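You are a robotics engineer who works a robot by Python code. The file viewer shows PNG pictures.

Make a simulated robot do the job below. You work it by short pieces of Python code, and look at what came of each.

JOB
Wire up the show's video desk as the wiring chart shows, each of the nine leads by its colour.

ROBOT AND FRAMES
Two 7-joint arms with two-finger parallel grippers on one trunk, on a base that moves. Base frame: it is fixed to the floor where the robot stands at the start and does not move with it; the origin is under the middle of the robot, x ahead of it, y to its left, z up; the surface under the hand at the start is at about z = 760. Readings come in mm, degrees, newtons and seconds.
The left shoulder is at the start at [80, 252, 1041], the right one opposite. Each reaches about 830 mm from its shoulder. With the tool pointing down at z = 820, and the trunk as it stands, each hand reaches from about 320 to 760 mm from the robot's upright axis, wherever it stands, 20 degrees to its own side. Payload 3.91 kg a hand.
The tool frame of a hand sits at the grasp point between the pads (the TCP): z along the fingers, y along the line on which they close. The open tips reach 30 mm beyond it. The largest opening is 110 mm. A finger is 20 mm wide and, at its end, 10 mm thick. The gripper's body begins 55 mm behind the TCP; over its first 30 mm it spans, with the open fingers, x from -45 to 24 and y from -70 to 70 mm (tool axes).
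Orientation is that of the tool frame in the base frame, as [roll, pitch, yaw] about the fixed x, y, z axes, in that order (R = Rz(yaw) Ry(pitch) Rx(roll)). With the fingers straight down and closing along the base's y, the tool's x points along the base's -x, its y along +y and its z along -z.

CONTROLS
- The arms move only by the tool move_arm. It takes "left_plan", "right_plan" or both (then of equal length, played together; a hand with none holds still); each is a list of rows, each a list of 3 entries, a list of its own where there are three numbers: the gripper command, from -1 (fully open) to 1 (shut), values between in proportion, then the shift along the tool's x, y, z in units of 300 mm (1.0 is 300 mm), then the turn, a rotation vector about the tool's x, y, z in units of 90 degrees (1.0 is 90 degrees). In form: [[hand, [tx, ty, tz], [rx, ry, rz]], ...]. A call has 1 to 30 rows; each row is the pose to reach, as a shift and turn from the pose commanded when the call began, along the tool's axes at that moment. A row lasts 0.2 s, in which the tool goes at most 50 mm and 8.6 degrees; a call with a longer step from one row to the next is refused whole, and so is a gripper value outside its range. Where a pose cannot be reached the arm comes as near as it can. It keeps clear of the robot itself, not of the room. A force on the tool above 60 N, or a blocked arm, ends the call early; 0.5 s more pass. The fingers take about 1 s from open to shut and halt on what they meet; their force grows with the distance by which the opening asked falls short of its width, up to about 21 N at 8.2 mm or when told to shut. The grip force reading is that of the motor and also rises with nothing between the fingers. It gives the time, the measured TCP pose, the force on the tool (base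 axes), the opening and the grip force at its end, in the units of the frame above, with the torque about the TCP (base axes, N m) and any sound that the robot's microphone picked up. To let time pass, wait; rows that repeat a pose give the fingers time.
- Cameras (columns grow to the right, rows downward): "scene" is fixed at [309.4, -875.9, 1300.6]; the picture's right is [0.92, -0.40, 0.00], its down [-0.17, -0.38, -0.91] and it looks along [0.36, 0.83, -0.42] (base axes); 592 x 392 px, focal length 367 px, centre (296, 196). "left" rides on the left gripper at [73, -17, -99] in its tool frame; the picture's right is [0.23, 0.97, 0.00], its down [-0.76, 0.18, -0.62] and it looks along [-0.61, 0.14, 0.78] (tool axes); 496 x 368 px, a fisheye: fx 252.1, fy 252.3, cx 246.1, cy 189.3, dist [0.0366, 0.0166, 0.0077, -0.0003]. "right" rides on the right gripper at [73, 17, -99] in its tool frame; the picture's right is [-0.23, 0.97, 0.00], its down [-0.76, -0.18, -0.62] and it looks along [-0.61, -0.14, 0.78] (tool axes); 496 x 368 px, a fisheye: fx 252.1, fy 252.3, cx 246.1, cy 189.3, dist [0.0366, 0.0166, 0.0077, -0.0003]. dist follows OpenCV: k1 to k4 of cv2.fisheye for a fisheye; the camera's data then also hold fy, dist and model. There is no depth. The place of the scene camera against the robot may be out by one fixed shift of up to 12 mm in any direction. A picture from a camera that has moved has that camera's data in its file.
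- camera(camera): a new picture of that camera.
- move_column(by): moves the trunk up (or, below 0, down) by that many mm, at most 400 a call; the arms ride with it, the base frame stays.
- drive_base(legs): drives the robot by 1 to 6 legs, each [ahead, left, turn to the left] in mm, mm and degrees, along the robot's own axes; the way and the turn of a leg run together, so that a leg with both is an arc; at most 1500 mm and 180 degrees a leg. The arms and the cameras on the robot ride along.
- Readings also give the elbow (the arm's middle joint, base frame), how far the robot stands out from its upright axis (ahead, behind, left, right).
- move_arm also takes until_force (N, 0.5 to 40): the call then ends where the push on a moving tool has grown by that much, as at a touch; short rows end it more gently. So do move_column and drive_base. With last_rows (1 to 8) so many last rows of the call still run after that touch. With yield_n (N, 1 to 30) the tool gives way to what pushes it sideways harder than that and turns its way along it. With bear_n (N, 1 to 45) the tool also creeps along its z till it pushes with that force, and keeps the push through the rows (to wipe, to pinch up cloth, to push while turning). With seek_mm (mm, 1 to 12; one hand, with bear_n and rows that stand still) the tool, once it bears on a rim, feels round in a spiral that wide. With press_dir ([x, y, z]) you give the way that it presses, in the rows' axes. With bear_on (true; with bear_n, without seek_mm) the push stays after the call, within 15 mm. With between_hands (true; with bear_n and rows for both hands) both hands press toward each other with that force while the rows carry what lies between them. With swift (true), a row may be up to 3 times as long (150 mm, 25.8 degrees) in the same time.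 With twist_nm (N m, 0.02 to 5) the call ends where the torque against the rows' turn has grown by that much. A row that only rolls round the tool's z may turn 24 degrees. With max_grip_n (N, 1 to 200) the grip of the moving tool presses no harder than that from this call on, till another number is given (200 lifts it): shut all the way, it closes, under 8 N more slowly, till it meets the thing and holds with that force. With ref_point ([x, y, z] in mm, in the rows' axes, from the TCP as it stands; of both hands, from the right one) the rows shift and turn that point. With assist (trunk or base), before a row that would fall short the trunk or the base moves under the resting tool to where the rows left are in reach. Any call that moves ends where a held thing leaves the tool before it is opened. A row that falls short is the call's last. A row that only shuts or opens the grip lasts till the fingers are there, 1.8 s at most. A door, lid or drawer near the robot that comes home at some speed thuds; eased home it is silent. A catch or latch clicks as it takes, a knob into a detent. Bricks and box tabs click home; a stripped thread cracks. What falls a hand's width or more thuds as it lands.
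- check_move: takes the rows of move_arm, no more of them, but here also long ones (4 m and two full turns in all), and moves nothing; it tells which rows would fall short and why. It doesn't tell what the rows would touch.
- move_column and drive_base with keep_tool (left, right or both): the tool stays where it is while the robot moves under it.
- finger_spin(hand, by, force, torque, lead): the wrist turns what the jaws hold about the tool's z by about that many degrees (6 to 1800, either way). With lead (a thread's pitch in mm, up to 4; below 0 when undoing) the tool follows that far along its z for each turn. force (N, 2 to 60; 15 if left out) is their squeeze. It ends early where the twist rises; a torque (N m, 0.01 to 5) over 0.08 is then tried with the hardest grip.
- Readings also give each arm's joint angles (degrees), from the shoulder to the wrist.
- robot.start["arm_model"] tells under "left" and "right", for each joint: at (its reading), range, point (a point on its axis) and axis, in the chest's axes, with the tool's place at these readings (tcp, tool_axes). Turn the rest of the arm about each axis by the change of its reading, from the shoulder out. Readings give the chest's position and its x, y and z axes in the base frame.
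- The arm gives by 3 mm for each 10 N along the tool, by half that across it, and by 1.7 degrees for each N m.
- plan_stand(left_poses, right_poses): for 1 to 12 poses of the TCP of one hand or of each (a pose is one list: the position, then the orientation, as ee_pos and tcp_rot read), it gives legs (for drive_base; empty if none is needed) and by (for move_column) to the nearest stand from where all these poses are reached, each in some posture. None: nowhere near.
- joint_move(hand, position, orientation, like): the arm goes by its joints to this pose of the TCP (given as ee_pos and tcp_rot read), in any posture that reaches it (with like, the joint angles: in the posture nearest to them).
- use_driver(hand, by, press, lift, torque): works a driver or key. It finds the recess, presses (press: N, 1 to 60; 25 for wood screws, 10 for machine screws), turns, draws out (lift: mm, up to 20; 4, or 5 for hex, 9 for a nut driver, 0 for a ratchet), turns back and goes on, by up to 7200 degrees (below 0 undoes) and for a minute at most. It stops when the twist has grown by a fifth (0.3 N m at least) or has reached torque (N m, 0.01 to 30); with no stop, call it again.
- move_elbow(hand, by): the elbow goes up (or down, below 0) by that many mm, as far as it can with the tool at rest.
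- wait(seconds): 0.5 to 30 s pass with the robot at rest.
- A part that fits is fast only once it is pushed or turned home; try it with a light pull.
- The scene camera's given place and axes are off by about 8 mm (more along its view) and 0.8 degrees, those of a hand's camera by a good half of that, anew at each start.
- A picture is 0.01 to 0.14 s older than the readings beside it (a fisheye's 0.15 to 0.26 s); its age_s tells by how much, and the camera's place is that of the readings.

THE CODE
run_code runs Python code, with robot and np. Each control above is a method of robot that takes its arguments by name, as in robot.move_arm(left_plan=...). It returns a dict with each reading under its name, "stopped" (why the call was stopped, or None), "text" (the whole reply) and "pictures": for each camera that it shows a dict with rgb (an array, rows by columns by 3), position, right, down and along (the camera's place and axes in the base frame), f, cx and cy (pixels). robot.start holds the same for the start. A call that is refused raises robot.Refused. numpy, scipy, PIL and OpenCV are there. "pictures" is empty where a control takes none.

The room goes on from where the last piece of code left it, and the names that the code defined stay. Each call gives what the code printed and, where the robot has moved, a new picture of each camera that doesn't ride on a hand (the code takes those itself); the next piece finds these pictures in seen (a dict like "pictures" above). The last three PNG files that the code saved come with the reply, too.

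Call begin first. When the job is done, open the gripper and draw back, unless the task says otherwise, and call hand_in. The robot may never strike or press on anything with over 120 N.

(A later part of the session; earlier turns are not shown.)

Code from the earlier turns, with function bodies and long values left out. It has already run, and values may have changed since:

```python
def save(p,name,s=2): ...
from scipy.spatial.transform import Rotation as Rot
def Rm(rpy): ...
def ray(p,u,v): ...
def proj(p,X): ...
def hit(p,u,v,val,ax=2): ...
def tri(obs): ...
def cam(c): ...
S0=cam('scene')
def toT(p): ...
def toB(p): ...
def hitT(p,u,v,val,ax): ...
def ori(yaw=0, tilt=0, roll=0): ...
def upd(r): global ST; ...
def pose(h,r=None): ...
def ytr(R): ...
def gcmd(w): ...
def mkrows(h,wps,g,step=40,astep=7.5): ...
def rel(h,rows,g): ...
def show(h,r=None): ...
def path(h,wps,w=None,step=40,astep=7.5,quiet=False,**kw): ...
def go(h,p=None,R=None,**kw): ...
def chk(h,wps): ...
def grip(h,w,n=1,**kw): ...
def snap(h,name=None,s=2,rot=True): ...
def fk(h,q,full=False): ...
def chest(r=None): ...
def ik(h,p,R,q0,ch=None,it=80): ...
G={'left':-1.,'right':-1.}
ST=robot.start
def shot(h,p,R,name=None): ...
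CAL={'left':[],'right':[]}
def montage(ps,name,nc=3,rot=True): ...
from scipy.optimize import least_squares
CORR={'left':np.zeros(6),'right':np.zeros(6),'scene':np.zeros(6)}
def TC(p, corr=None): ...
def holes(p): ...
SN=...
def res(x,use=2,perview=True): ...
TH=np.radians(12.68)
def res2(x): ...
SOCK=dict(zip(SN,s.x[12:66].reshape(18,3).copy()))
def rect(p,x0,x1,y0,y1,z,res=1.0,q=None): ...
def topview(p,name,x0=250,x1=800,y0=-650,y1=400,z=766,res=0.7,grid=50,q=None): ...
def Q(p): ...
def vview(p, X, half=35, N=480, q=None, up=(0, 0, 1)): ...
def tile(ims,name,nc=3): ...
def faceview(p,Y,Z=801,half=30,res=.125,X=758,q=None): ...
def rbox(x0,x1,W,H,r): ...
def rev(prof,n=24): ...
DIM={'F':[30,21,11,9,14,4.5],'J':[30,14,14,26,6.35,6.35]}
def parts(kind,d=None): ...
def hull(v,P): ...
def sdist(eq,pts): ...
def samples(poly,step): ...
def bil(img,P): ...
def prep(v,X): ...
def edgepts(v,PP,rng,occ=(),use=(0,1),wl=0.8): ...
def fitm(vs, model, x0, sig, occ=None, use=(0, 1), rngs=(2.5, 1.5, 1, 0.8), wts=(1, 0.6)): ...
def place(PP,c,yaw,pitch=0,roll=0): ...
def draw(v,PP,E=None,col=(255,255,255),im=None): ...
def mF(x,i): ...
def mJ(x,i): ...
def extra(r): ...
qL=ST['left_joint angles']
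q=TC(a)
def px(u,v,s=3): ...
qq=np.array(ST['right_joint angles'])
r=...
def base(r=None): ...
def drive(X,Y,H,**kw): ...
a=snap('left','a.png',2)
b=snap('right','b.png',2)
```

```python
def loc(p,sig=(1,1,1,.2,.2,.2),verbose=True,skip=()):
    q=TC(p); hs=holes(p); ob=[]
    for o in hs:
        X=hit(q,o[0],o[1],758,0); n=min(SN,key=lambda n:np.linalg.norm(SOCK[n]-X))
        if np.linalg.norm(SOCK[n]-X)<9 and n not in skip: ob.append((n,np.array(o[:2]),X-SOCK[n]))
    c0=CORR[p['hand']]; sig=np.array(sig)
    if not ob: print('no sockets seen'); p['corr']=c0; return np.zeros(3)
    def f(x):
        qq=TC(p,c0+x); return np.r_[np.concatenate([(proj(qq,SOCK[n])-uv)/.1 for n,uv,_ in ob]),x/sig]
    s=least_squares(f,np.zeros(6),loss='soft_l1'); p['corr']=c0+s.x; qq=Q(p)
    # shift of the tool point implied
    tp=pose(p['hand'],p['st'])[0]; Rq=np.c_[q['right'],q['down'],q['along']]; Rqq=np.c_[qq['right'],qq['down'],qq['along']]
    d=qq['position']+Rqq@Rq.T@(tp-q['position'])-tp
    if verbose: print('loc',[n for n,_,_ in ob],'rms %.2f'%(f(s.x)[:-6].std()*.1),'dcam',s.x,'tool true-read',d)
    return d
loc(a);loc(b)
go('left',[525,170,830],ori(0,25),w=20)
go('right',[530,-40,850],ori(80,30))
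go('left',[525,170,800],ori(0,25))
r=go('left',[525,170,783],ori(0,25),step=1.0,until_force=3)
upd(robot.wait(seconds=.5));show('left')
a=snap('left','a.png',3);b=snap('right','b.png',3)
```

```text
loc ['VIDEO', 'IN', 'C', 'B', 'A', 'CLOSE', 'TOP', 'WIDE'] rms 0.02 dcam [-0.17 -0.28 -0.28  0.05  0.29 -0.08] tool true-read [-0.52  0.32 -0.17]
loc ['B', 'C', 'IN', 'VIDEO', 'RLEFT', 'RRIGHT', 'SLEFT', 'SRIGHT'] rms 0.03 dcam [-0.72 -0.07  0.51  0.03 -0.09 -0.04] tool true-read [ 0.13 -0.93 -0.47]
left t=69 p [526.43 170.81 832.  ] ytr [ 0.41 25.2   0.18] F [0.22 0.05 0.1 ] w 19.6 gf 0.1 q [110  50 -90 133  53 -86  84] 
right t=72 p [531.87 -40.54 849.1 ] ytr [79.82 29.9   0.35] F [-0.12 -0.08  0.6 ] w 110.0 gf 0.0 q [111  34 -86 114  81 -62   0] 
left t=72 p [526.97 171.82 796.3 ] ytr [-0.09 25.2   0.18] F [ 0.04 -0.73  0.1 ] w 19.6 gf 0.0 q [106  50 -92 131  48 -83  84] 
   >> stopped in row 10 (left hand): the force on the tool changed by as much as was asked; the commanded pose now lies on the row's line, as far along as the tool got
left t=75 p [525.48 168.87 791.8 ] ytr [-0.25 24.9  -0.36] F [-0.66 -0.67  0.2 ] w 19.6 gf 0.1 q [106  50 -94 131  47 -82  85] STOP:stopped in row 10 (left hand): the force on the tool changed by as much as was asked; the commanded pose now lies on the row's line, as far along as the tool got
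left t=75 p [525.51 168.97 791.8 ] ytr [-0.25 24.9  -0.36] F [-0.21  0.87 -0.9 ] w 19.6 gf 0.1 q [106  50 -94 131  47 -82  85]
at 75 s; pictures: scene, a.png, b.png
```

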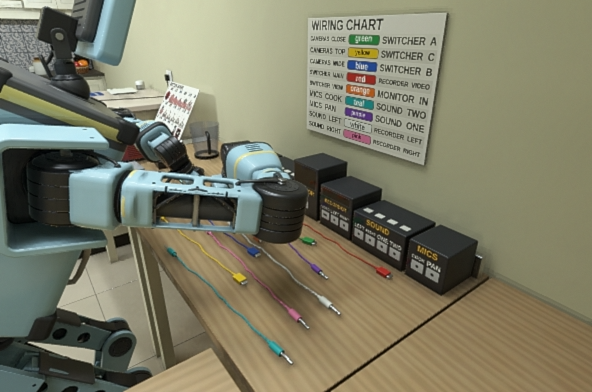

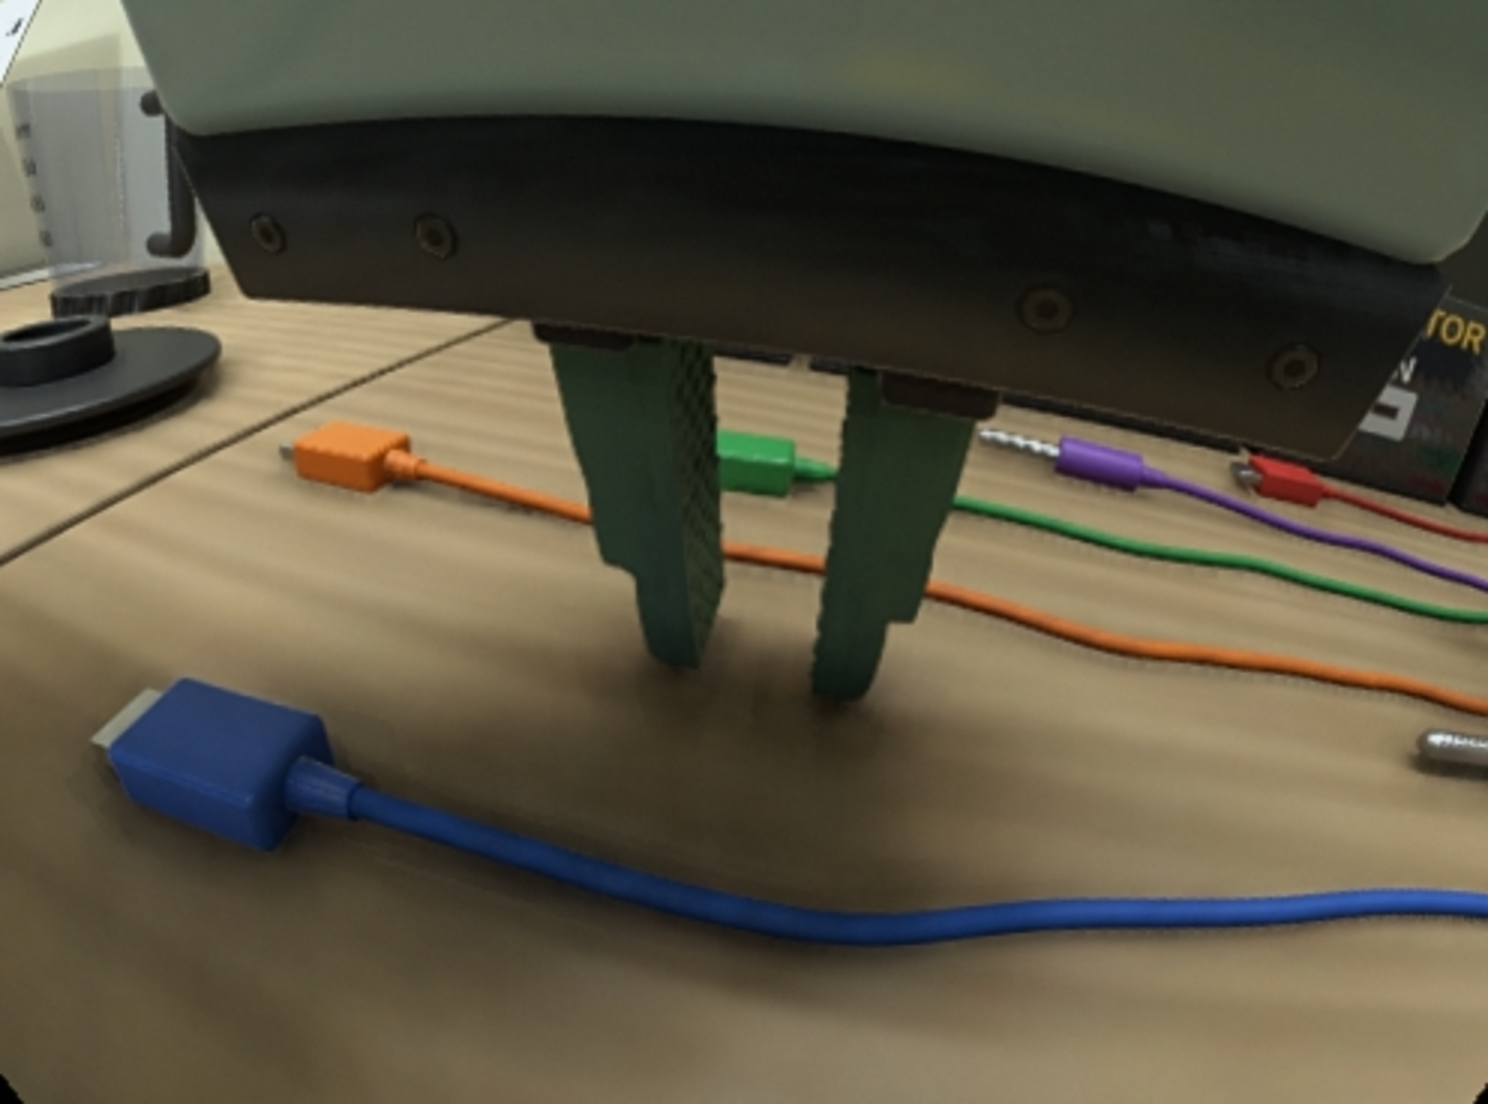

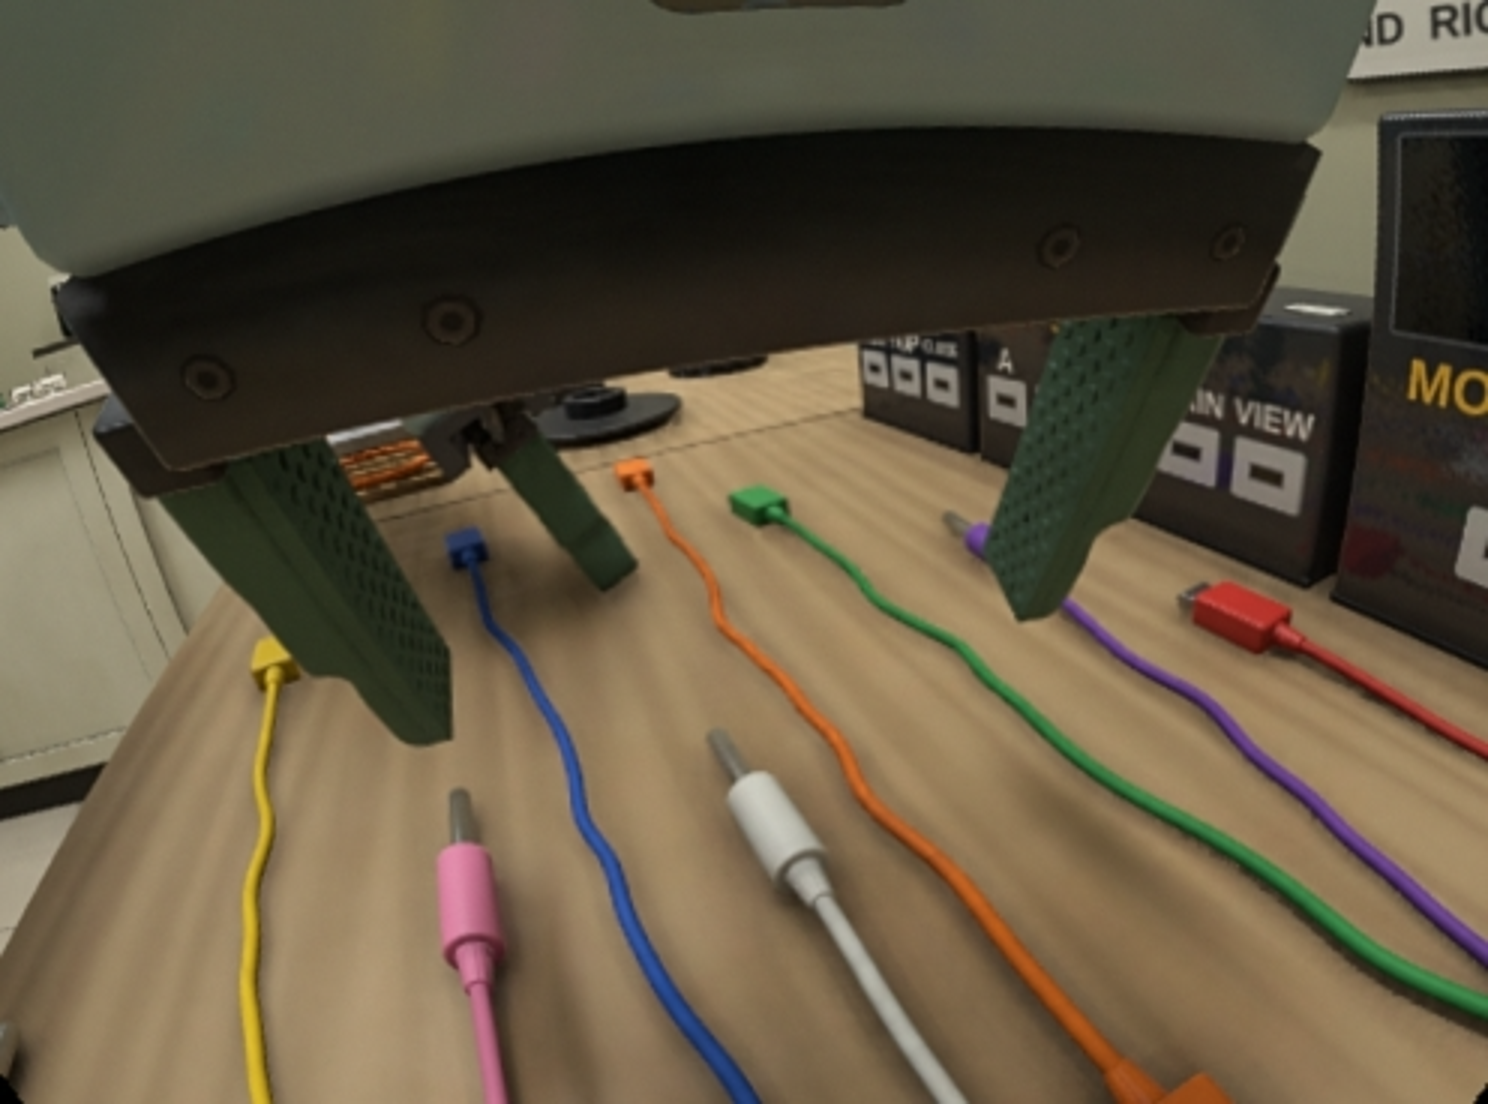

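```python
LT=a;RTv=b
go('left',[525,170,850],ori(0,20))
go('right',[530,-200,900],ori(0,20))
go('left',[700,200,850],ori(0,20))
go('left',[705,200,826],ori(0,20),step=10)
def step(h,d,n=2,**kw):
    p0,R0_=pose(h); d=np.asarray(d,float)
    rows=[[G[h],list(map(float,R0_.T@d/300)),[0,0,0]]]*n
    r=upd(robot.move_arm(**{h+'_plan':rows},**kw)); extra(r); return r
a=snap('left','a.png',3); d0=loc(a); p0=pose('left')[0]
cum=np.zeros(3)
for d in [(0,1,0),(0,1,0),(0,-1,0),(0,-1,0),(0,0,1),(0,0,1),(0,0,-1),(0,0,-1),(0,0.4,0),(0,0,.4),(5,0,0),(5,0,0),(-10,0,0)]:
    step('left',d); cum+=d; p=snap('left'); dd=loc(p,verbose=False)
    print(d,'cmd',cum,'read',pose('left')[0]-p0,'seen',pose('left')[0]+dd-p0-d0,ytr(pose('left')[1]),'t',ST['time'])
```

```text
left t=76 p [523.67 171.74 849.5 ] ytr [ 0.02 20.2   0.28] F [ 0.1  -0.02 -0.4 ] w 19.6 gf 0.1 q [113  50 -87 131  62 -88  81] 
right t=79 p [ 530.61 -200.15  900.8 ] ytr [-0.18 19.9   0.  ] F [ 0.34  0.13 -0.2 ] w 110.0 gf 0.2 q [117  48 -82 129  70 -92  80] 
left t=80 p [699.71 197.94 849.4 ] ytr [-0.15 19.5  -0.19] F [-0.35  0.28  0.1 ] w 19.6 gf 0.1 q [115  39 -86  90  69 -78  53] 
left t=81 p [704.99 203.62 827.3 ] ytr [ 0.22 20.2   0.28] F [-0.01  0.41 -0.2 ] w 19.6 gf 0.0 q [112  39 -86  89  66 -75  53] 
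loc ['MAIN', 'C', 'B', 'WIDE'] rms 0.01 dcam [-0.79  1.24 -1.12 -0.15 -0.01  0.04] tool true-read [ 0.01 -0.68  1.96]
(0, 1, 0) cmd [0. 1. 0.] read [ 0.41 -0.91 -0.7 ] seen [-0.18 -1.82 -2.48] [ 0.32 20.2   0.28] t 81.8
(0, 1, 0) cmd [0. 2. 0.] read [ 0.41 -0.91 -0.7 ] seen [ 0.45 -0.99 -2.5 ] [ 0.32 20.2   0.28] t 82.3
(0, -1, 0) cmd [0. 1. 0.] read [ 0.29 -0.99 -0.6 ] seen [ 0.31 -1.05 -2.38] [ 0.32 20.2   0.28] t 82.8
(0, -1, 0) cmd [0. 0. 0.] read [ 0.4  -2.34 -0.7 ] seen [ 0.82 -1.4  -2.48] [ 0.32 20.2   0.28] t 83.3
(0, 0, 1) cmd [0. 0. 1.] read [ 0.66 -1.17  1.3 ] seen [ 1.19  0.15 -2.43] [ 0.22 20.2   0.28] t 83.8
(0, 0, 1) cmd [0. 0. 2.] read [-0.54 -2.85  2.1 ] seen [ 1.05 -2.35 -0.99] [ 0.22 20.2   0.28] t 84.3
(0, 0, -1) cmd [0. 0. 1.] read [ 1.01 -2.79  1.5 ] seen [ 1.01 -3.54  0.63] [ 0.32 20.2   0.28] t 84.8
(0, 0, -1) cmd [0. 0. 0.] read [ 0.07 -1.04 -1.3 ] seen [ 1.14 -1.58 -2.39] [ 0.32 20.2   0.28] t 85.3
(0, 0.4, 0) cmd [0.  0.4 0. ] read [ 0.07 -1.04 -1.4 ] seen [ 1.3  -1.5  -3.34] [ 0.32 20.2   0.28] t 85.8
(0, 0, 0.4) cmd [0.  0.4 0.4] read [-1.1  -2.62  0.7 ] seen [-1.43 -3.12 -1.61] [ 0.22 20.2   0.28] t 86.3
(5, 0, 0) cmd [5.  0.4 0.4] read [ 5.69 -2.51 -0.7 ] seen [ 2.64 -1.98 -2.68] [ 0.22 20.2   0.28] t 86.8
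(5, 0, 0) cmd [10.   0.4  0.4] read [ 9.31 -2.81 -1.5 ] seen [ 5.48 -1.97 -3.97] [ 0.22 20.1   0.28] t 87.3
(-10, 0, 0) cmd [0.  0.4 0.4] read [-0.61 -1.81 -0.9 ] seen [ 0.39 -1.99 -3.47] [ 0.52 20.2   0.28] t 87.9
at 88 s; pictures: scene, a.png
```

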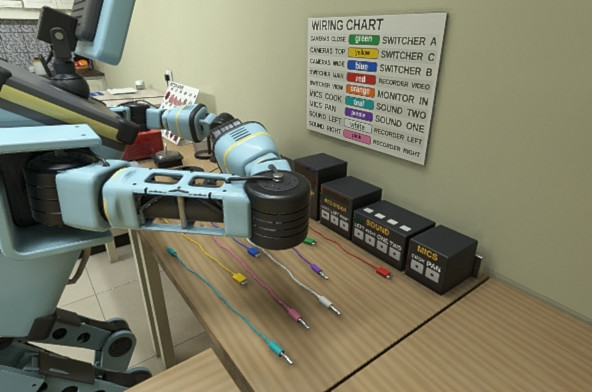

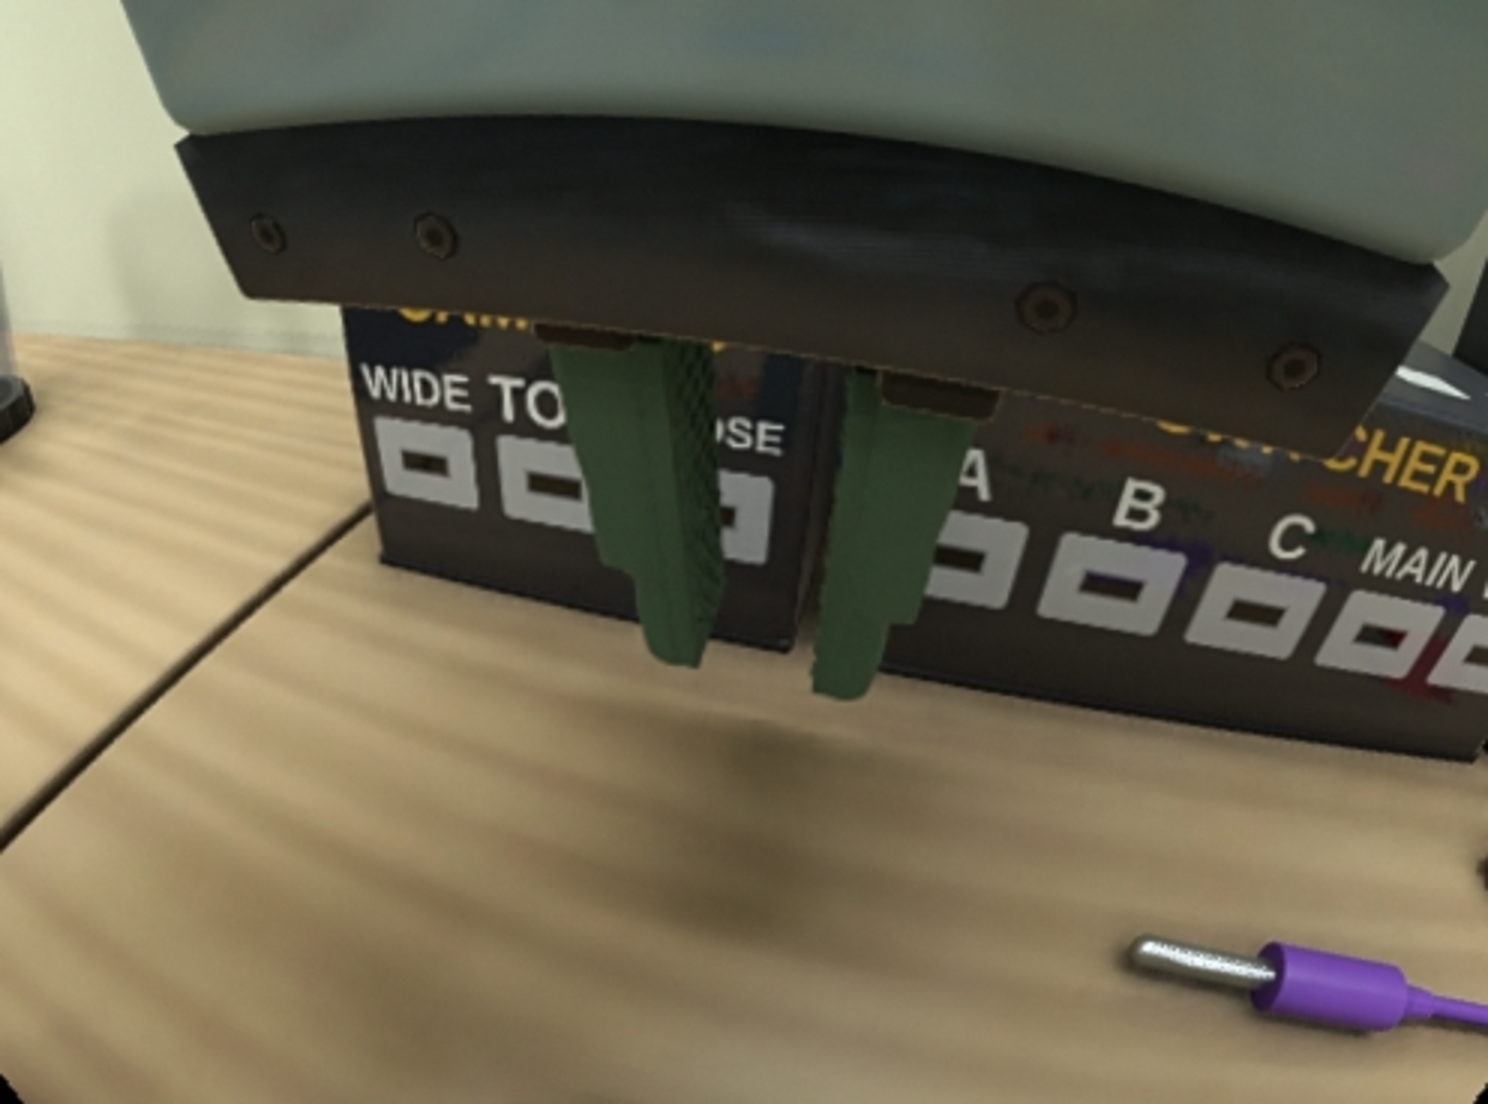

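```python
def rep(tag):
    p=snap('left'); dd=loc(p,verbose=False)
    print(tag,'cmd',cum,'read',pose('left')[0]-p0,'seen',pose('left')[0]+dd-p0,'chest',chest()[0],'q',np.array(ST['left_joint angles']),'t',ST['time'],p['age_s'])
for i in range(3):
    upd(robot.wait(seconds=.5)); rep('w')
for d in [(0,1,0),(0,1,0),(0,1,0),(0,-1,0),(0,-1,0),(0,0,1),(0,0,1),(0,0,-1),(0,0,-1),(5,0,0),(-5,0,0)]:
    step('left',d,n=4); cum+=d; rep(str(d)); upd(robot.wait(seconds=1)); rep('   w     ')
```

```text
w cmd [0.  0.4 0.4] read [-0.4  -1.76 -1.1 ] seen [-0.63 -2.23 -1.57] chest [ 128.38  -19.35 1077.7 ] q [113.1  38.6 -87.3  89.   66.8 -74.8  53.5] t 88.4 0.173
w cmd [0.  0.4 0.4] read [-0.32 -1.88 -1.  ] seen [-0.58 -2.42 -1.46] chest [ 128.38  -19.35 1077.7 ] q [113.1  38.6 -87.3  89.   66.8 -74.8  53.5] t 88.9 0.184
w cmd [0.  0.4 0.4] read [-0.34 -1.97 -1.  ] seen [-0.58 -2.43 -1.52] chest [ 128.38  -19.35 1077.7 ] q [113.1  38.5 -87.3  89.   66.8 -74.8  53.5] t 89.4 0.162
(0, 1, 0) cmd [0.  1.4 0.4] read [-0.12 -1.   -0.4 ] seen [ 0.48 -2.26 -1.14] chest [ 128.38  -19.35 1077.7 ] q [113.1  38.6 -87.3  88.9  66.8 -74.7  53.3] t 90.3 0.168
   w      cmd [0.  1.4 0.4] read [-0.12 -1.   -0.4 ] seen [ 0.45 -2.3  -1.15] chest [ 128.38  -19.35 1077.7 ] q [113.1  38.6 -87.3  88.9  66.8 -74.7  53.3] t 91.3 0.17
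(0, 1, 0) cmd [0.  2.4 0.4] read [-0.73 -0.04  0.9 ] seen [-0.26 -0.99  0.53] chest [ 128.38  -19.35 1077.7 ] q [113.1  38.8 -87.2  89.   66.8 -74.7  53.2] t 92.2 0.172
   w      cmd [0.  2.4 0.4] read [-0.61  0.03  0.9 ] seen [-0.15 -0.91  0.4 ] chest [ 128.38  -19.35 1077.7 ] q [113.1  38.8 -87.2  89.   66.8 -74.7  53.2] t 93.2 0.174
(0, 1, 0) cmd [0.  3.4 0.4] read [ 1.06  0.17 -1.6 ] seen [ 0.42 -0.42 -1.98] chest [ 128.38  -19.35 1077.7 ] q [113.1  38.8 -87.2  88.8  66.9 -74.7  53. ] t 94.1 0.176
   w      cmd [0.  3.4 0.4] read [ 1.09  0.27 -1.6 ] seen [ 0.43 -0.3  -1.98] chest [ 128.38  -19.35 1077.7 ] q [113.1  38.8 -87.2  88.8  66.9 -74.7  53. ] t 95.1 0.178
(0, -1, 0) cmd [0.  2.4 0.4] read [-0.28 -0.35  0.2 ] seen [ 0.81 -1.13  0.49] chest [ 128.38  -19.35 1077.7 ] q [113.   38.6 -87.2  88.7  66.8 -74.7  53.1] t 96.0 0.18
   w      cmd [0.  2.4 0.4] read [-0.28 -0.35  0.2 ] seen [ 0.79 -1.16  0.41] chest [ 128.38  -19.35 1077.7 ] q [113.   38.6 -87.2  88.7  66.8 -74.7  53.1] t 97.0 0.182
(0, -1, 0) cmd [0.  1.4 0.4] read [-0.04 -1.53  0.2 ] seen [ 0.38 -1.52  0.75] chest [ 128.38  -19.35 1077.7 ] q [113.   38.4 -87.2  88.6  66.8 -74.8  53.2] t 97.9 0.184
   w      cmd [0.  1.4 0.4] read [-0.06 -1.63  0.2 ] seen [ 0.32 -1.67  0.75] chest [ 128.38  -19.35 1077.7 ] q [113.   38.4 -87.2  88.6  66.8 -74.8  53.2] t 98.9 0.186
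(0, 0, 1) cmd [0.  1.4 1.4] read [ 1.07 -2.09  0.9 ] seen [ 1.   -3.48  1.26] chest [ 128.38  -19.35 1077.7 ] q [113.1  38.4 -87.1  88.7  66.9 -74.9  53.2] t 99.8 0.188
   w      cmd [0.  1.4 1.4] read [ 1.07 -2.09  0.8 ] seen [ 1.   -3.44  1.2 ] chest [ 128.38  -19.35 1077.7 ] q [113.1  38.4 -87.1  88.7  66.9 -74.9  53.2] t 100.8 0.191
(0, 0, 1) cmd [0.  1.4 2.4] read [ 0.3  -2.32  2.6 ] seen [ 1.2  -2.81  1.78] chest [ 128.41  -19.26 1077.7 ] q [113.2  38.5 -87.   88.9  66.9 -75.1  53.2] t 101.7 0.193
   w      cmd [0.  1.4 2.4] read [ 0.28 -2.42  2.5 ] seen [ 1.2  -2.85  1.72] chest [ 128.38  -19.35 1077.7 ] q [113.2  38.5 -87.   88.9  66.9 -75.   53.2] t 102.7 0.162
(0, 0, -1) cmd [0.  1.4 1.4] read [ 0.93 -2.26  0.5 ] seen [ 0.96 -2.91 -0.42] chest [ 128.38  -19.35 1077.7 ] q [113.1  38.5 -87.1  88.8  66.8 -75.   53.3] t 103.6 0.164
   w      cmd [0.  1.4 1.4] read [ 0.93 -2.26  0.6 ] seen [ 0.99 -2.86 -0.33] chest [ 128.38  -19.35 1077.7 ] q [113.1  38.5 -87.1  88.8  66.8 -75.   53.3] t 104.6 0.166
(0, 0, -1) cmd [0.  1.4 0.4] read [ 0.55 -2.58 -0.2 ] seen [ 0.28 -3.79  0.25] chest [ 128.38  -19.35 1077.7 ] q [113.   38.5 -87.1  88.8  66.8 -74.9  53.3] t 105.5 0.168
   w      cmd [0.  1.4 0.4] read [ 0.52 -2.68 -0.1 ] seen [ 0.29 -3.85  0.32] chest [ 128.38  -19.35 1077.7 ] q [113.   38.5 -87.1  88.8  66.8 -74.9  53.3] t 106.5 0.17
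(5, 0, 0) cmd [5.  1.4 0.4] read [ 6.83 -2.46 -0.4 ] seen [ 7.   -3.2   0.18] chest [ 128.48  -19.37 1077.7 ] q [113.   37.7 -86.9  87.1  66.9 -74.7  52.4] t 107.5 0.172
   w      cmd [5.  1.4 0.4] read [ 6.73 -2.44 -0.3 ] seen [ 7.7  -3.73  0.21] chest [ 128.38  -19.35 1077.7 ] q [113.   37.7 -86.9  87.2  66.9 -74.7  52.4] t 108.5 0.174
(-5, 0, 0) cmd [0.  1.4 0.4] read [ 1.06 -0.75 -0.7 ] seen [ 0.96 -0.6  -0.2 ] chest [ 128.41  -19.26 1077.7 ] q [112.9  38.5 -86.8  88.7  66.7 -75.   53.1] t 109.4 0.176
   w      cmd [0.  1.4 0.4] read [ 1.1  -0.56 -0.6 ] seen [ 0.86 -0.45 -0.05] chest [ 128.38  -19.35 1077.7 ] q [112.9  38.5 -86.8  88.7  66.7 -75.   53.1] t 110.4 0.178
at 110 s; pictures: scene
```

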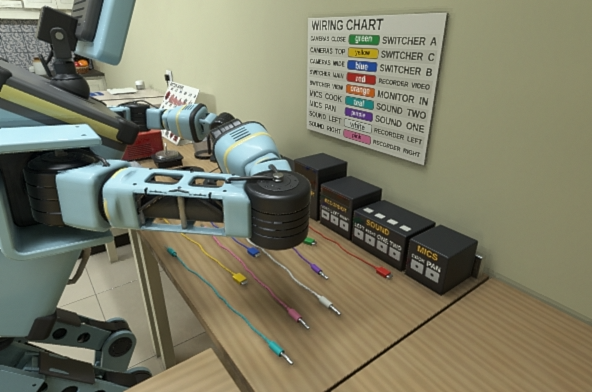

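```python
src='''
EST={}
def reset(h):
    p,R=pose(h); EST[h]=[p,R,1.0]
def cmd(h):
    if h not in EST: reset(h)
    p,R=pose(h)
    if np.linalg.norm(p-EST[h][0])>8: reset(h)
    return EST[h][0],EST[h][1]
def track(h,p,R,r,contact=False):
    pm,Rm_=pose(h)
    if r['stopped'] or 'out of reach' in r['text'] or np.linalg.norm(pm-p)>8: reset(h); return
    if contact: EST[h]=[p,R,EST[h][2]]; return
    v=EST[h][2]+.04; K=v/(v+1)
    EST[h]=[p+K*(pm-p),R@Rot.from_rotvec(K*Rot.from_matrix(R.T@Rm_).as_rotvec()).as_matrix(),v*(1-K)]
def mkrows(h,wps,g,step=40,astep=7.5):
    pa,Ra=cmd(h); rows=[]
    for pb,Rb in wps:
        pb=pa if pb is None else np.asarray(pb,float); Rb=Ra if Rb is None else Rb
        rv=Rot.from_matrix(Ra.T@Rb).as_rotvec()
        n=int(max(1,np.ceil(np.linalg.norm(pb-pa)/step),np.ceil(np.degrees(np.linalg.norm(rv))/astep)))
        for i in range(1,n+1): rows.append((pa+(pb-pa)*i/n,Ra@Rot.from_rotvec(rv*i/n).as_matrix()))
        pa,Ra=pb,Rb
    return rows
def rel(h,rows,g):
    p0,R0_=cmd(h)
    return [[g,list(map(float,R0_.T@(p-p0)/300)),list(map(float,Rot.from_matrix(R0_.T@R).as_rotvec(degrees=True)/90))] for p,R in rows]
def path(h,wps,w=None,step=40,astep=7.5,quiet=False,contact=False,**kw):
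    if w is not None: G[h]=gcmd(w)
    rows=mkrows(h,wps,G[h],step,astep)
    while rows:
        n=min(30,len(rows)); R0_=cmd(h)[1]
        for i in range(n):
            if Rot.from_matrix(R0_.T@rows[i][1]).magnitude()>1.55: n=i;break
        r=upd(robot.move_arm(**{h+'_plan':rel(h,rows[:n],G[h])},**kw)); track(h,*rows[n-1],r,contact); rows=rows[n:]
        if not r['stopped']: extra(r)
        if r['stopped'] or 'out of reach' in r['text']: break
    if not quiet: show(h)
    return r
def show(h,r=None):
    r=r or ST; p,R=pose(h,r)
    print(h,'t=%.0f'%r['time'],'p',np.round(p,1),'ytr',np.round(ytr(R),1),'F',np.round(toT(r.get(h+'_mean force',r[h+'_ft_force'])),1),'w',r[h+'_width'],'q',np.round(r[h+'_joint angles']).astype(int),'STOP:%s'%r['stopped'][:90] if r['stopped'] else '')
def wait(s=.5):
    r=upd(robot.wait(seconds=s)); extra(r); return r
def drive(X,Y,H,**kw):
    b=base(); d=Rot.from_euler('z',-b[2],degrees=True).apply([X-b[0],Y-b[1],0]); legs=[]
    if np.hypot(*d[:2])>4: legs.append([float(d[0]),float(d[1]),0.])
    if abs(H-b[2])>1: legs.append([0.,0.,float(H-b[2])])
    if legs:
        r=upd(robot.drive_base(legs=legs,**kw)); extra(r); print('base',base(),r['stopped']); reset('left');reset('right')
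def toolcam(p):
    # camera in the tool frame (nominal mount + calibration)
    return dict(p,**MOUNT[p['hand']])
def fingers(w):
    out=[]
    for s in (1,-1):
        out.append(np.array([[x,s*(w/2+y),z] for x in (-10,10) for y,z in [(0,30),(7,30),(10,25),(10,10),(0,10)]],float))
        out.append(np.array([[x,s*(w/2+y),z] for x in (-10.5,10.5) for y,z in [(0,12),(15,12),(18,-50),(0,-50)]],float))
    return out
'''
open('lib3.py','w').write(src); exec(src)
MOUNT={}
for h in CAL:
    Ps=[];Rs=[]
    for p in CAL[h]:
        q=TC(p); tp,tR=pose(h,p['st']); Ps.append(tR.T@(q['position']-tp)); Rs.append(tR.T@np.c_[q['right'],q['down'],q['along']])
    R=Rot.from_matrix(np.array(Rs)).mean().as_matrix(); MOUNT[h]=dict(position=np.mean(Ps,0),right=R[:,0],down=R[:,1],along=R[:,2]); print(h,MOUNT[h],np.std(Ps,0))
q=toolcam(LT)
for uv in [(697,667),(812,692),(608,565),(917,622)]: print(hit(q,*px(*uv),10,0))
for uv in [(242,297),(1335,460),(176,146),(1448,287)]: print(hit(q,*px(*uv),24,0),hit(q,*px(*uv),-55,2))
v=vview(LT,[0,0,20],half=35,N=700,q=q,up=(0,0,-1)); im1=draw(v,fingers(19.6))
v=vview(RTv,[0,0,20],half=80,N=700,q=toolcam(RTv),up=(0,0,-1)); im2=draw(v,fingers(110))
tile([im1,im2],'a.png',2)
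```

```text
left {'position': array([ 71.03, -13.48, -96.33]), 'right': array([ 0.23,  0.97, -0.  ]), 'down': array([-0.76,  0.18, -0.62]), 'along': array([-0.6 ,  0.14,  0.79])} [0.49 0.89 0.9 ]
right {'position': array([ 71.47,  14.68, -96.54]), 'right': array([-0.23,  0.97, -0.  ]), 'down': array([-0.76, -0.18, -0.62]), 'along': array([-0.61, -0.14,  0.78])} [0.56 1.21 0.72]
[10.   10.61 24.87]
[ 10.   -10.59  25.24]
[10.   23.36 -2.5 ]
[ 10.   -24.21  -3.45]
[ 24.    52.45 -59.27] [ 18.58  60.05 -55.  ]
[ 24.   -52.37 -59.56] [ 18.16 -57.19 -55.  ]
[ 24.    51.92 -76.92] [-29.13 125.81 -55.  ]
[ 24.   -52.03 -77.1 ] [-30.08 -96.36 -55.  ]
at 110 s; pictures: a.png
```

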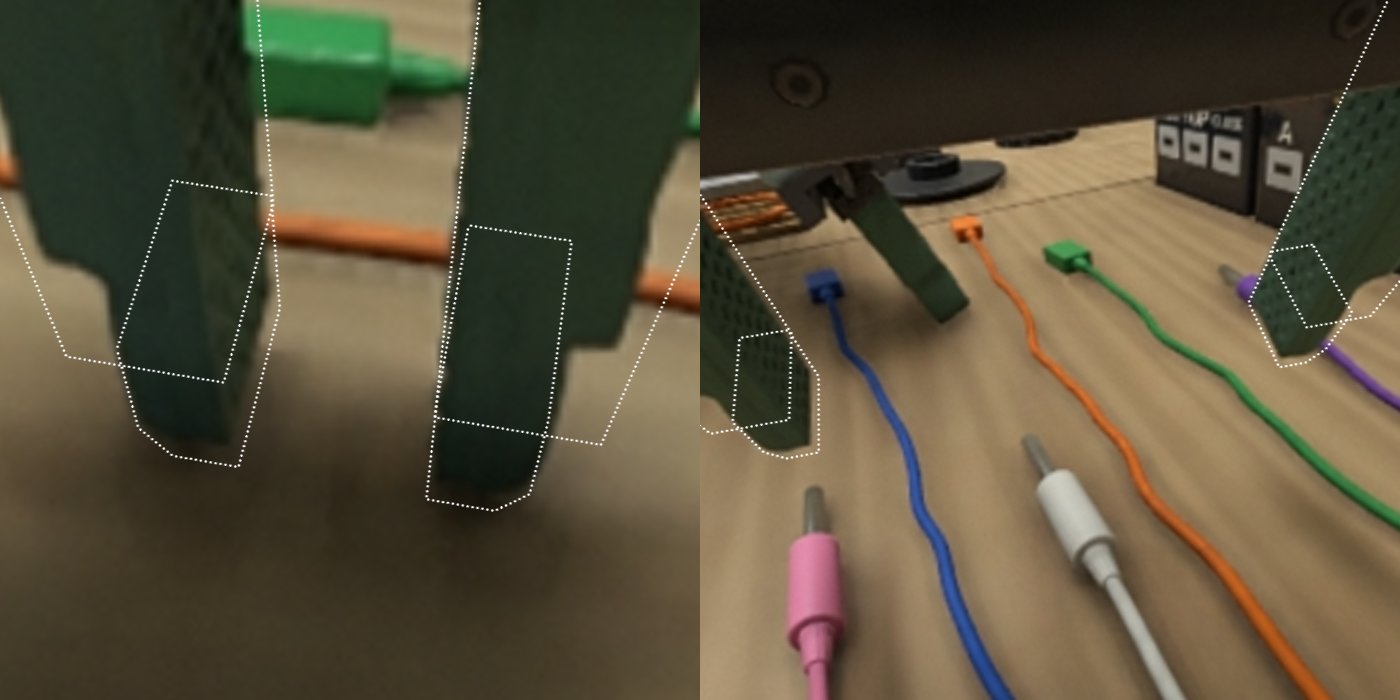

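```python
A_=[];B_=[]
for h in CAL:
    for p in CAL[h]:
        q=TC(p); qt=Q(p); tp,tR=pose(h,p['st']); m=MOUNT[h]; Rmnt=np.c_[m['right'],m['down'],m['along']]
        def tcp_of(q):
            R=np.c_[q['right'],q['down'],q['along']]@Rmnt.T; return q['position']-R@m['position'],R
        t1,R1=tcp_of(q); t2,R2=tcp_of(qt)
        A_.append(np.r_[t1-t2,Rot.from_matrix(R1@R2.T).as_rotvec(degrees=True)]);B_.append(np.r_[tp-t2,Rot.from_matrix(tR@R2.T).as_rotvec(degrees=True)])
        print(p['id'],A_[-1],B_[-1])
print(np.std(A_,0),np.std(B_,0))
```

```text
5 [ 0.01  0.05  0.08 -0.02 -0.02  0.03] [ 0.03 -0.46  0.54  0.02  0.03 -0.02]
6 [-0.44  0.4   0.16 -0.04 -0.01  0.08] [-0.33  0.35 -0.92 -0.1   0.07 -0.04]
7 [ 0.01  0.    0.36  0.07 -0.08 -0.04] [-0.22 -0.06  0.25 -0.02 -0.06 -0.01]
8 [-0.34  0.46  0.48 -0.05 -0.04  0.02] [ 0.61 -0.67 -0.87 -0.03 -0.07  0.  ]
9 [ 0.28 -0.17 -0.16  0.03  0.02 -0.01] [ 0.15 -0.48  0.81  0.06 -0.07 -0.04]
10 [-0.32 -0.26 -0.12  0.    0.06 -0.15] [-0.56 -0.49 -0.54 -0.06 -0.06  0.07]
11 [ 0.79 -1.31 -0.06 -0.07  0.01  0.01] [ 0.08  0.92  0.03 -0.07 -0.01 -0.15]
12 [ 0.4  -0.03 -0.39 -0.03  0.03  0.1 ] [ 0.11  0.09  0.09 -0.01  0.05  0.07]
13 [-0.09  0.59  0.99  0.06 -0.21  0.02] [-0.45  0.76 -0.58  0.04 -0.19  0.12]
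14 [ 0.13 -0.24 -0.74 -0.13  0.16 -0.04] [ 0.44  0.01  0.6  -0.04  0.14 -0.02]
15 [ 0.02 -0.78  0.2  -0.04 -0.05 -0.02] [-0.03  0.15  1.03 -0.06  0.05 -0.02]
16 [ 0.23  0.5  -0.03  0.03 -0.01 -0.03] [-0.02  0.38 -0.06  0.05 -0.01  0.12]
17 [ 0.24 -0.41 -0.33  0.01  0.03 -0.01] [ 1.15  0.44  0.97 -0.07  0.   -0.04]
18 [ 0.22  0.11 -0.2   0.01  0.01  0.02] [-0.16 -0.01  0.29 -0.03 -0.04 -0.11]
19 [-0.26  0.11 -0.   -0.02  0.02  0.02] [-0.38  0.21  0.22  0.03  0.03 -0.  ]
20 [-1.06 -0.07  0.42 -0.05  0.03 -0.06] [-0.23 -1.2  -0.1  -0.13  0.08 -0.16]
21 [ 0.07  1.83 -1.11  0.03  0.19  0.08] [-0.57 -0.4   0.11  0.09  0.2   0.12]
22 [-0.03 -0.23  1.44  0.01 -0.21 -0.03] [ 0.05 -0.3  -0.5  -0.01 -0.13  0.03]
23 [ 0.08 -0.29 -0.4   0.03  0.07  0.04] [-0.57  1.12 -0.41  0.03 -0.08 -0.07]
24 [-0.33  0.38 -0.27  0.02  0.08  0.01] [ 0.15 -0.58 -0.12  0.05  0.03  0.1 ]
25 [ 0.49 -0.48  0.15 -0.05 -0.1  -0.11] [-0.54  0.69 -0.75  0.04  0.01 -0.  ]
[0.38 0.6  0.54 0.05 0.1  0.06] [0.42 0.57 0.57 0.06 0.09 0.08]
at 110 s; pictures: none, as the robot has not moved
```

```python
src='''
ZT=761.4
def tcp_of(q,h):
    m=MOUNT[h]; R=np.c_[q['right'],q['down'],q['along']]@np.c_[m['right'],m['down'],m['along']].T; return q['position']-R@m['position'],R
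def cam_of(p,tp,tR):
    m=MOUNT[p['hand']]; return dict(p,position=tp+tR@m['position'],right=tR@m['right'],down=tR@m['down'],along=tR@m['along'])
def best(p):
    h=p['hand']; t1,R1=tcp_of(TC(p),h); t2,R2=pose(h,p['st'])
    return (t1+t2)/2,Rot.from_matrix([R1,R2]).mean().as_matrix()
def BQ(p): return cam_of(p,*best(p))
def look(h,name=None,s=2):
    wait(.5); return snap(h,name,s)
KIND=dict(green='F',yellow='F',blue='F',red='F',orange='F',teal='J',purple='J',white='J',pink='J')
def zc(kind): return ZT+(5.6 if kind=='F' else 6.7)
def coarse(v,kind,x0,z,rng=8,arng=20):
    lab=v['lab']; k=v['ppm']; bestS=None
    c=proj(v,[x0[0],x0[1],z]); 
    PP0=parts(kind); out=[]
    for yaw in np.arange(x0[2]-arng,x0[2]+arng+.1,4):
        PP=place(PP0,[x0[0],x0[1],z],yaw); pt,n=samples(hull(v,PP[0])[0],1.5*k)
        g=np.arange(-rng,rng+.1,1.0); D=np.array([[a,b,0] for a in g for b in g]); sh=proj(v,np.array([x0[0],x0[1],z])+D)-c
        I=bil(lab,(pt-n*1.2*k)[None]+sh[:,None]); O=bil(lab,(pt+n*1.2*k)[None]+sh[:,None])
        w=np.array([.4,1,1]); m=np.median(I,axis=1,keepdims=True)
        sc=(np.linalg.norm((O-m)*w,axis=2).clip(0,30)-np.linalg.norm((I-m)*w,axis=2).clip(0,30)).mean(1)
        j=np.argmax(sc); out.append((sc[j],x0[0]+D[j,0],x0[1]+D[j,1],yaw))
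    return np.array(max(out)[1:])
def findplug(p,kind,x0,rng=8,arng=20):
    q=BQ(p); z=zc(kind); X=[x0[0],x0[1],z]; v=prep(vview(p,X,half=40 if kind=='F' else 50,q=q),X)
    x1=coarse(v,kind,x0,z,rng,arng); tp,tR=best(p)
    occ=[[F@tR.T+tp for F in fingers(p['st'][p['hand']+'_width'])]]
    PP=parts(kind); m=lambda x,i: place(PP,x[:3],x[3],x[4])
    x,E,sd=fitm([v],m,[x1[0],x1[1],z,x1[2],0],[3,3,.25,6,.7],occ=occ,use=(0,1) if kind=='F' else (0,),rngs=(1.5,1,.8))
    print('plug at',x,'sd',sd); return x,draw(v,m(x,0)[:2],E[0])
TILT={'F':22,'J':20}
def graspose(kind,x,up=0,back=2,tilt=None):
    t=TILT[kind] if tilt is None else tilt; R=ori(x[2],t); a=np.array([np.cos(np.radians(x[2])),np.sin(np.radians(x[2])),0]); tr=np.radians(t)
    z=791.8+(30*np.cos(tr)+8*np.sin(tr))-(30*np.cos(np.radians(25))+8*np.sin(np.radians(25)))
    p=np.array([x[0],x[1],0])-a*(back+30*np.sin(tr)); p[2]=z+up
    return p,R
def ikcheck(h,wps):
    q=ST[h+'_joint angles']; pa,Ra=cmd(h); worst=0
    for p,R in mkrows(h,wps,0,60,15):
        q,e,el=ik(h,p,R,q); worst=max(worst,e)
    print('ik',h,'worst %.3f'%worst,np.round(q).astype(int),'elbow',np.round(el)); return worst
'''
open('lib4.py','w').write(src); exec(src)
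reset('left');reset('right')
xg=[619,193,95]
p,R=graspose('F',xg,up=45)
wps=[([640,200,880],ori(0,20)),(p+[0,0,40],R),(p,R)]
ikcheck('left',wps)
path('left',wps,w=36)
a=look('left','a.png'); x,im=findplug(a,'F',xg); tile([im],'b.png',1)
```

```text
ik left worst 0.000 [ 112   28  -85   89   72 -110  154] elbow [ 449.  362. 1016.]
left t=115 p [619.7 179.3 836.4] ytr [95.1 21.8  0. ] F [ 0.2 -0.3  0.1] w 35.9 q [ 122   27 -100   89   82 -100  156] 
plug at [617.47 191.71 766.94  95.38  -0.33] sd [0.07 0.24 0.24 0.36 0.52]
at 115 s; pictures: scene, a.png, b.png
```

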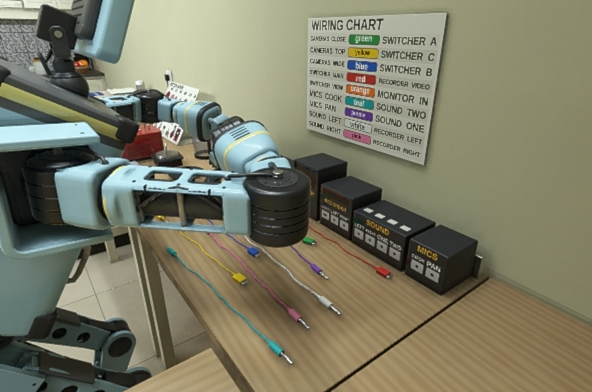

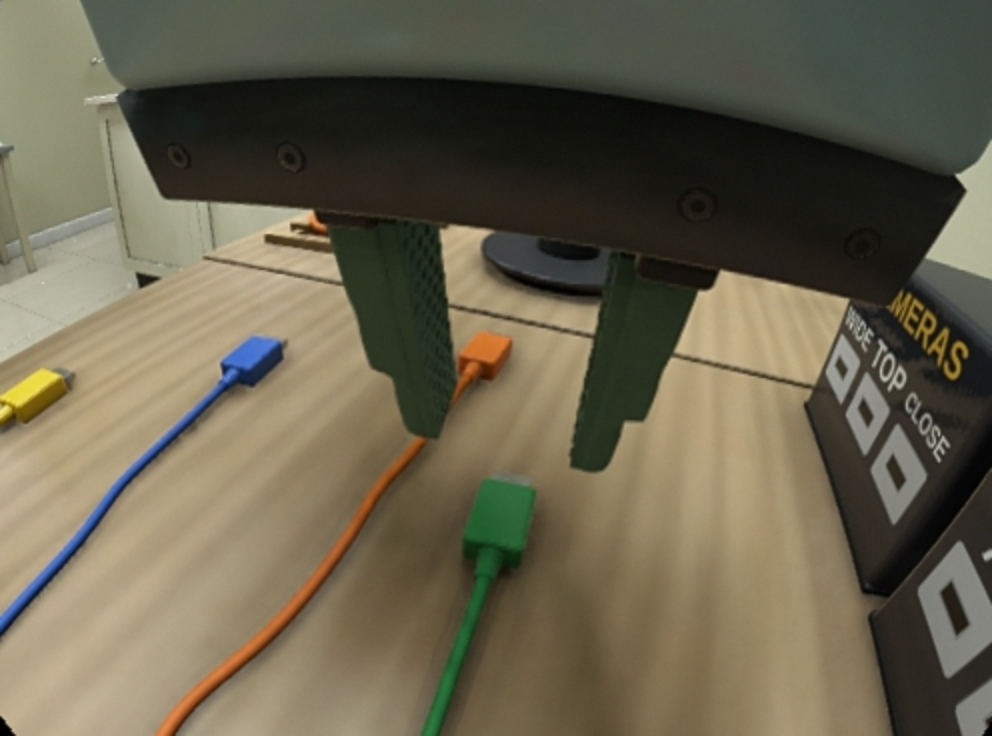

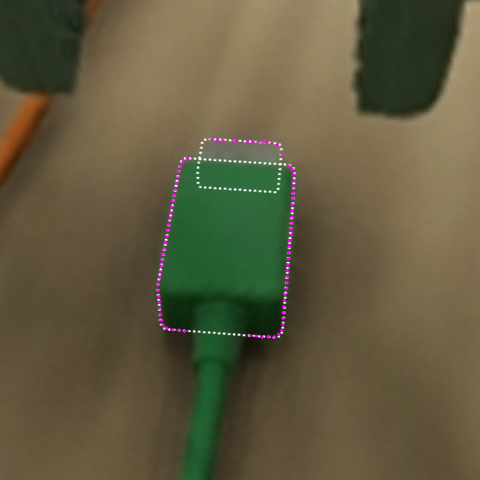

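```python
src='''
HELD={}
def intool(kind,x,tilt):
    # x: along, side, up (in the levelled hand frame, from the TCP), yaw, pitch, roll -> parts in the tool frame
    Rl=ori(0,tilt); return [P@Rl for P in place(parts(kind),np.array(x[:3]),x[3],x[4],x[5])]
def fithand(p,h,sig=(1.0,.4,.6,1.2,2,1),x0=None,store=True,use=None,rngs=(1.5,1,.8)):
    H=HELD[h]; kind=H['kind']; Rl=ori(0,H['tilt']); x0=H['x'] if x0 is None else x0
    X=np.array(x0[:3])@Rl; v=prep(vview(p,X+(0 if kind=='F' else np.array([10,0,0])@Rl),half=28,q=toolcam(p),up=Rl[2]),X)
    m=lambda x,i: intool(kind,x,H['tilt']); w=p['st'][h+'_width']
    x,E,sd=fitm([v],m,x0,sig,occ=[FOCC(max(w,DIM[kind][1]))],use=use or (0,1),rngs=rngs)
    print('in hand',x,'sd',sd,'tip',tipl(kind,x))
    if store: H['x']=x
    return x,draw(v,m(x,0)[:2],E[0]+[])
def FOCC(w):
    return [np.array([[x*a,s*(w/2+y),z] for x in (-1,1) for a,y,z in [(8.5,0,28.7),(8.5,8,28.7),(10,12,10),(10,0,10),(10,0,-50),(10,15,-50)]],float) for s in (1,-1)]
def tipl(kind,x):
    d=DIM[kind]; return place([np.array([[d[0]/2+d[3],0,0.]])],np.array(x[:3]),x[3],x[4],x[5])[0][0]
def grab(h,kind,x,up=1.3,back=2,tilt=None):
    t=TILT[kind] if tilt is None else tilt
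    p,R=graspose(kind,[x[0],x[1],x[3]],up=up,back=back,tilt=t)
    go(h,p+[0,0,12],R,step=15,quiet=True)
    r=go(h,p,R,step=3,until_force=4)
    if r['stopped']:
        if pose(h)[0][2]>p[2]+2.0: print('touched early'); return None
        go(h,cmd(h)[0]+[0,0,1.3],R)
    a=look(h); x2,im=findplug(a,kind,[x[0],x[1],x[3]],rng=3,arng=4)
    grip(h,0); b=look(h); tp,tR=best(b); Rl=ori(0,t); Rw=tR@Rl.T
    c=Rw.T@(x2[:3]-tp); print('predicted in hand',c)
    HELD[h]=dict(kind=kind,tilt=t,x=np.array([c[0],0,c[2],0,0,0]))
    _,im2=fithand(b,h)
    return [im,im2]
'''
open('lib5.py','w').write(src); exec(src)
ims=grab('left','F',x)
go('left',cmd('left')[0]+[0,0,45],None,step=15)
a=look('left','a.png'); _,im3=fithand(a,'left')
tile(ims+[im3],'b.png')
```

```text
left t=118 p [619.  179.9 794.6] ytr [95.  21.7 -0.1] F [ 0.6 -0.7  0.9] w 35.9 q [ 120   26 -103   88   80  -96  157] 
plug at [618.38 192.6  766.84  95.87  -0.9 ] sd [0.09 0.35 0.23 0.4  0.56]
left t=119 p [619.1 179.8 794.7] ytr [95.4 21.7 -0.1] F [ 0.4 -0.   0.2] w 19.0 q [ 120   26 -103   87   80  -96  158] 
predicted in hand [ 13.85  -1.06 -27.3 ]
in hand [ 13.77   0.33 -27.26   0.19  -3.86   0.04] sd [0.55 0.17 0.45 0.7  0.64 0.86] tip [ 37.77   0.41 -28.88]
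left t=120 p [617.9 179.3 839. ] ytr [95.4 21.7 -0.1] F [0.4 0.4 0.3] w 19.0 q [ 123   27 -101   89   83 -100  157] 
in hand [ 13.78   0.53 -27.29   0.57  -4.42   0.25] sd [0.56 0.17 0.47 0.72 0.62 0.86] tip [ 37.76   0.77 -29.14]
at 121 s; pictures: scene, a.png, b.png
```

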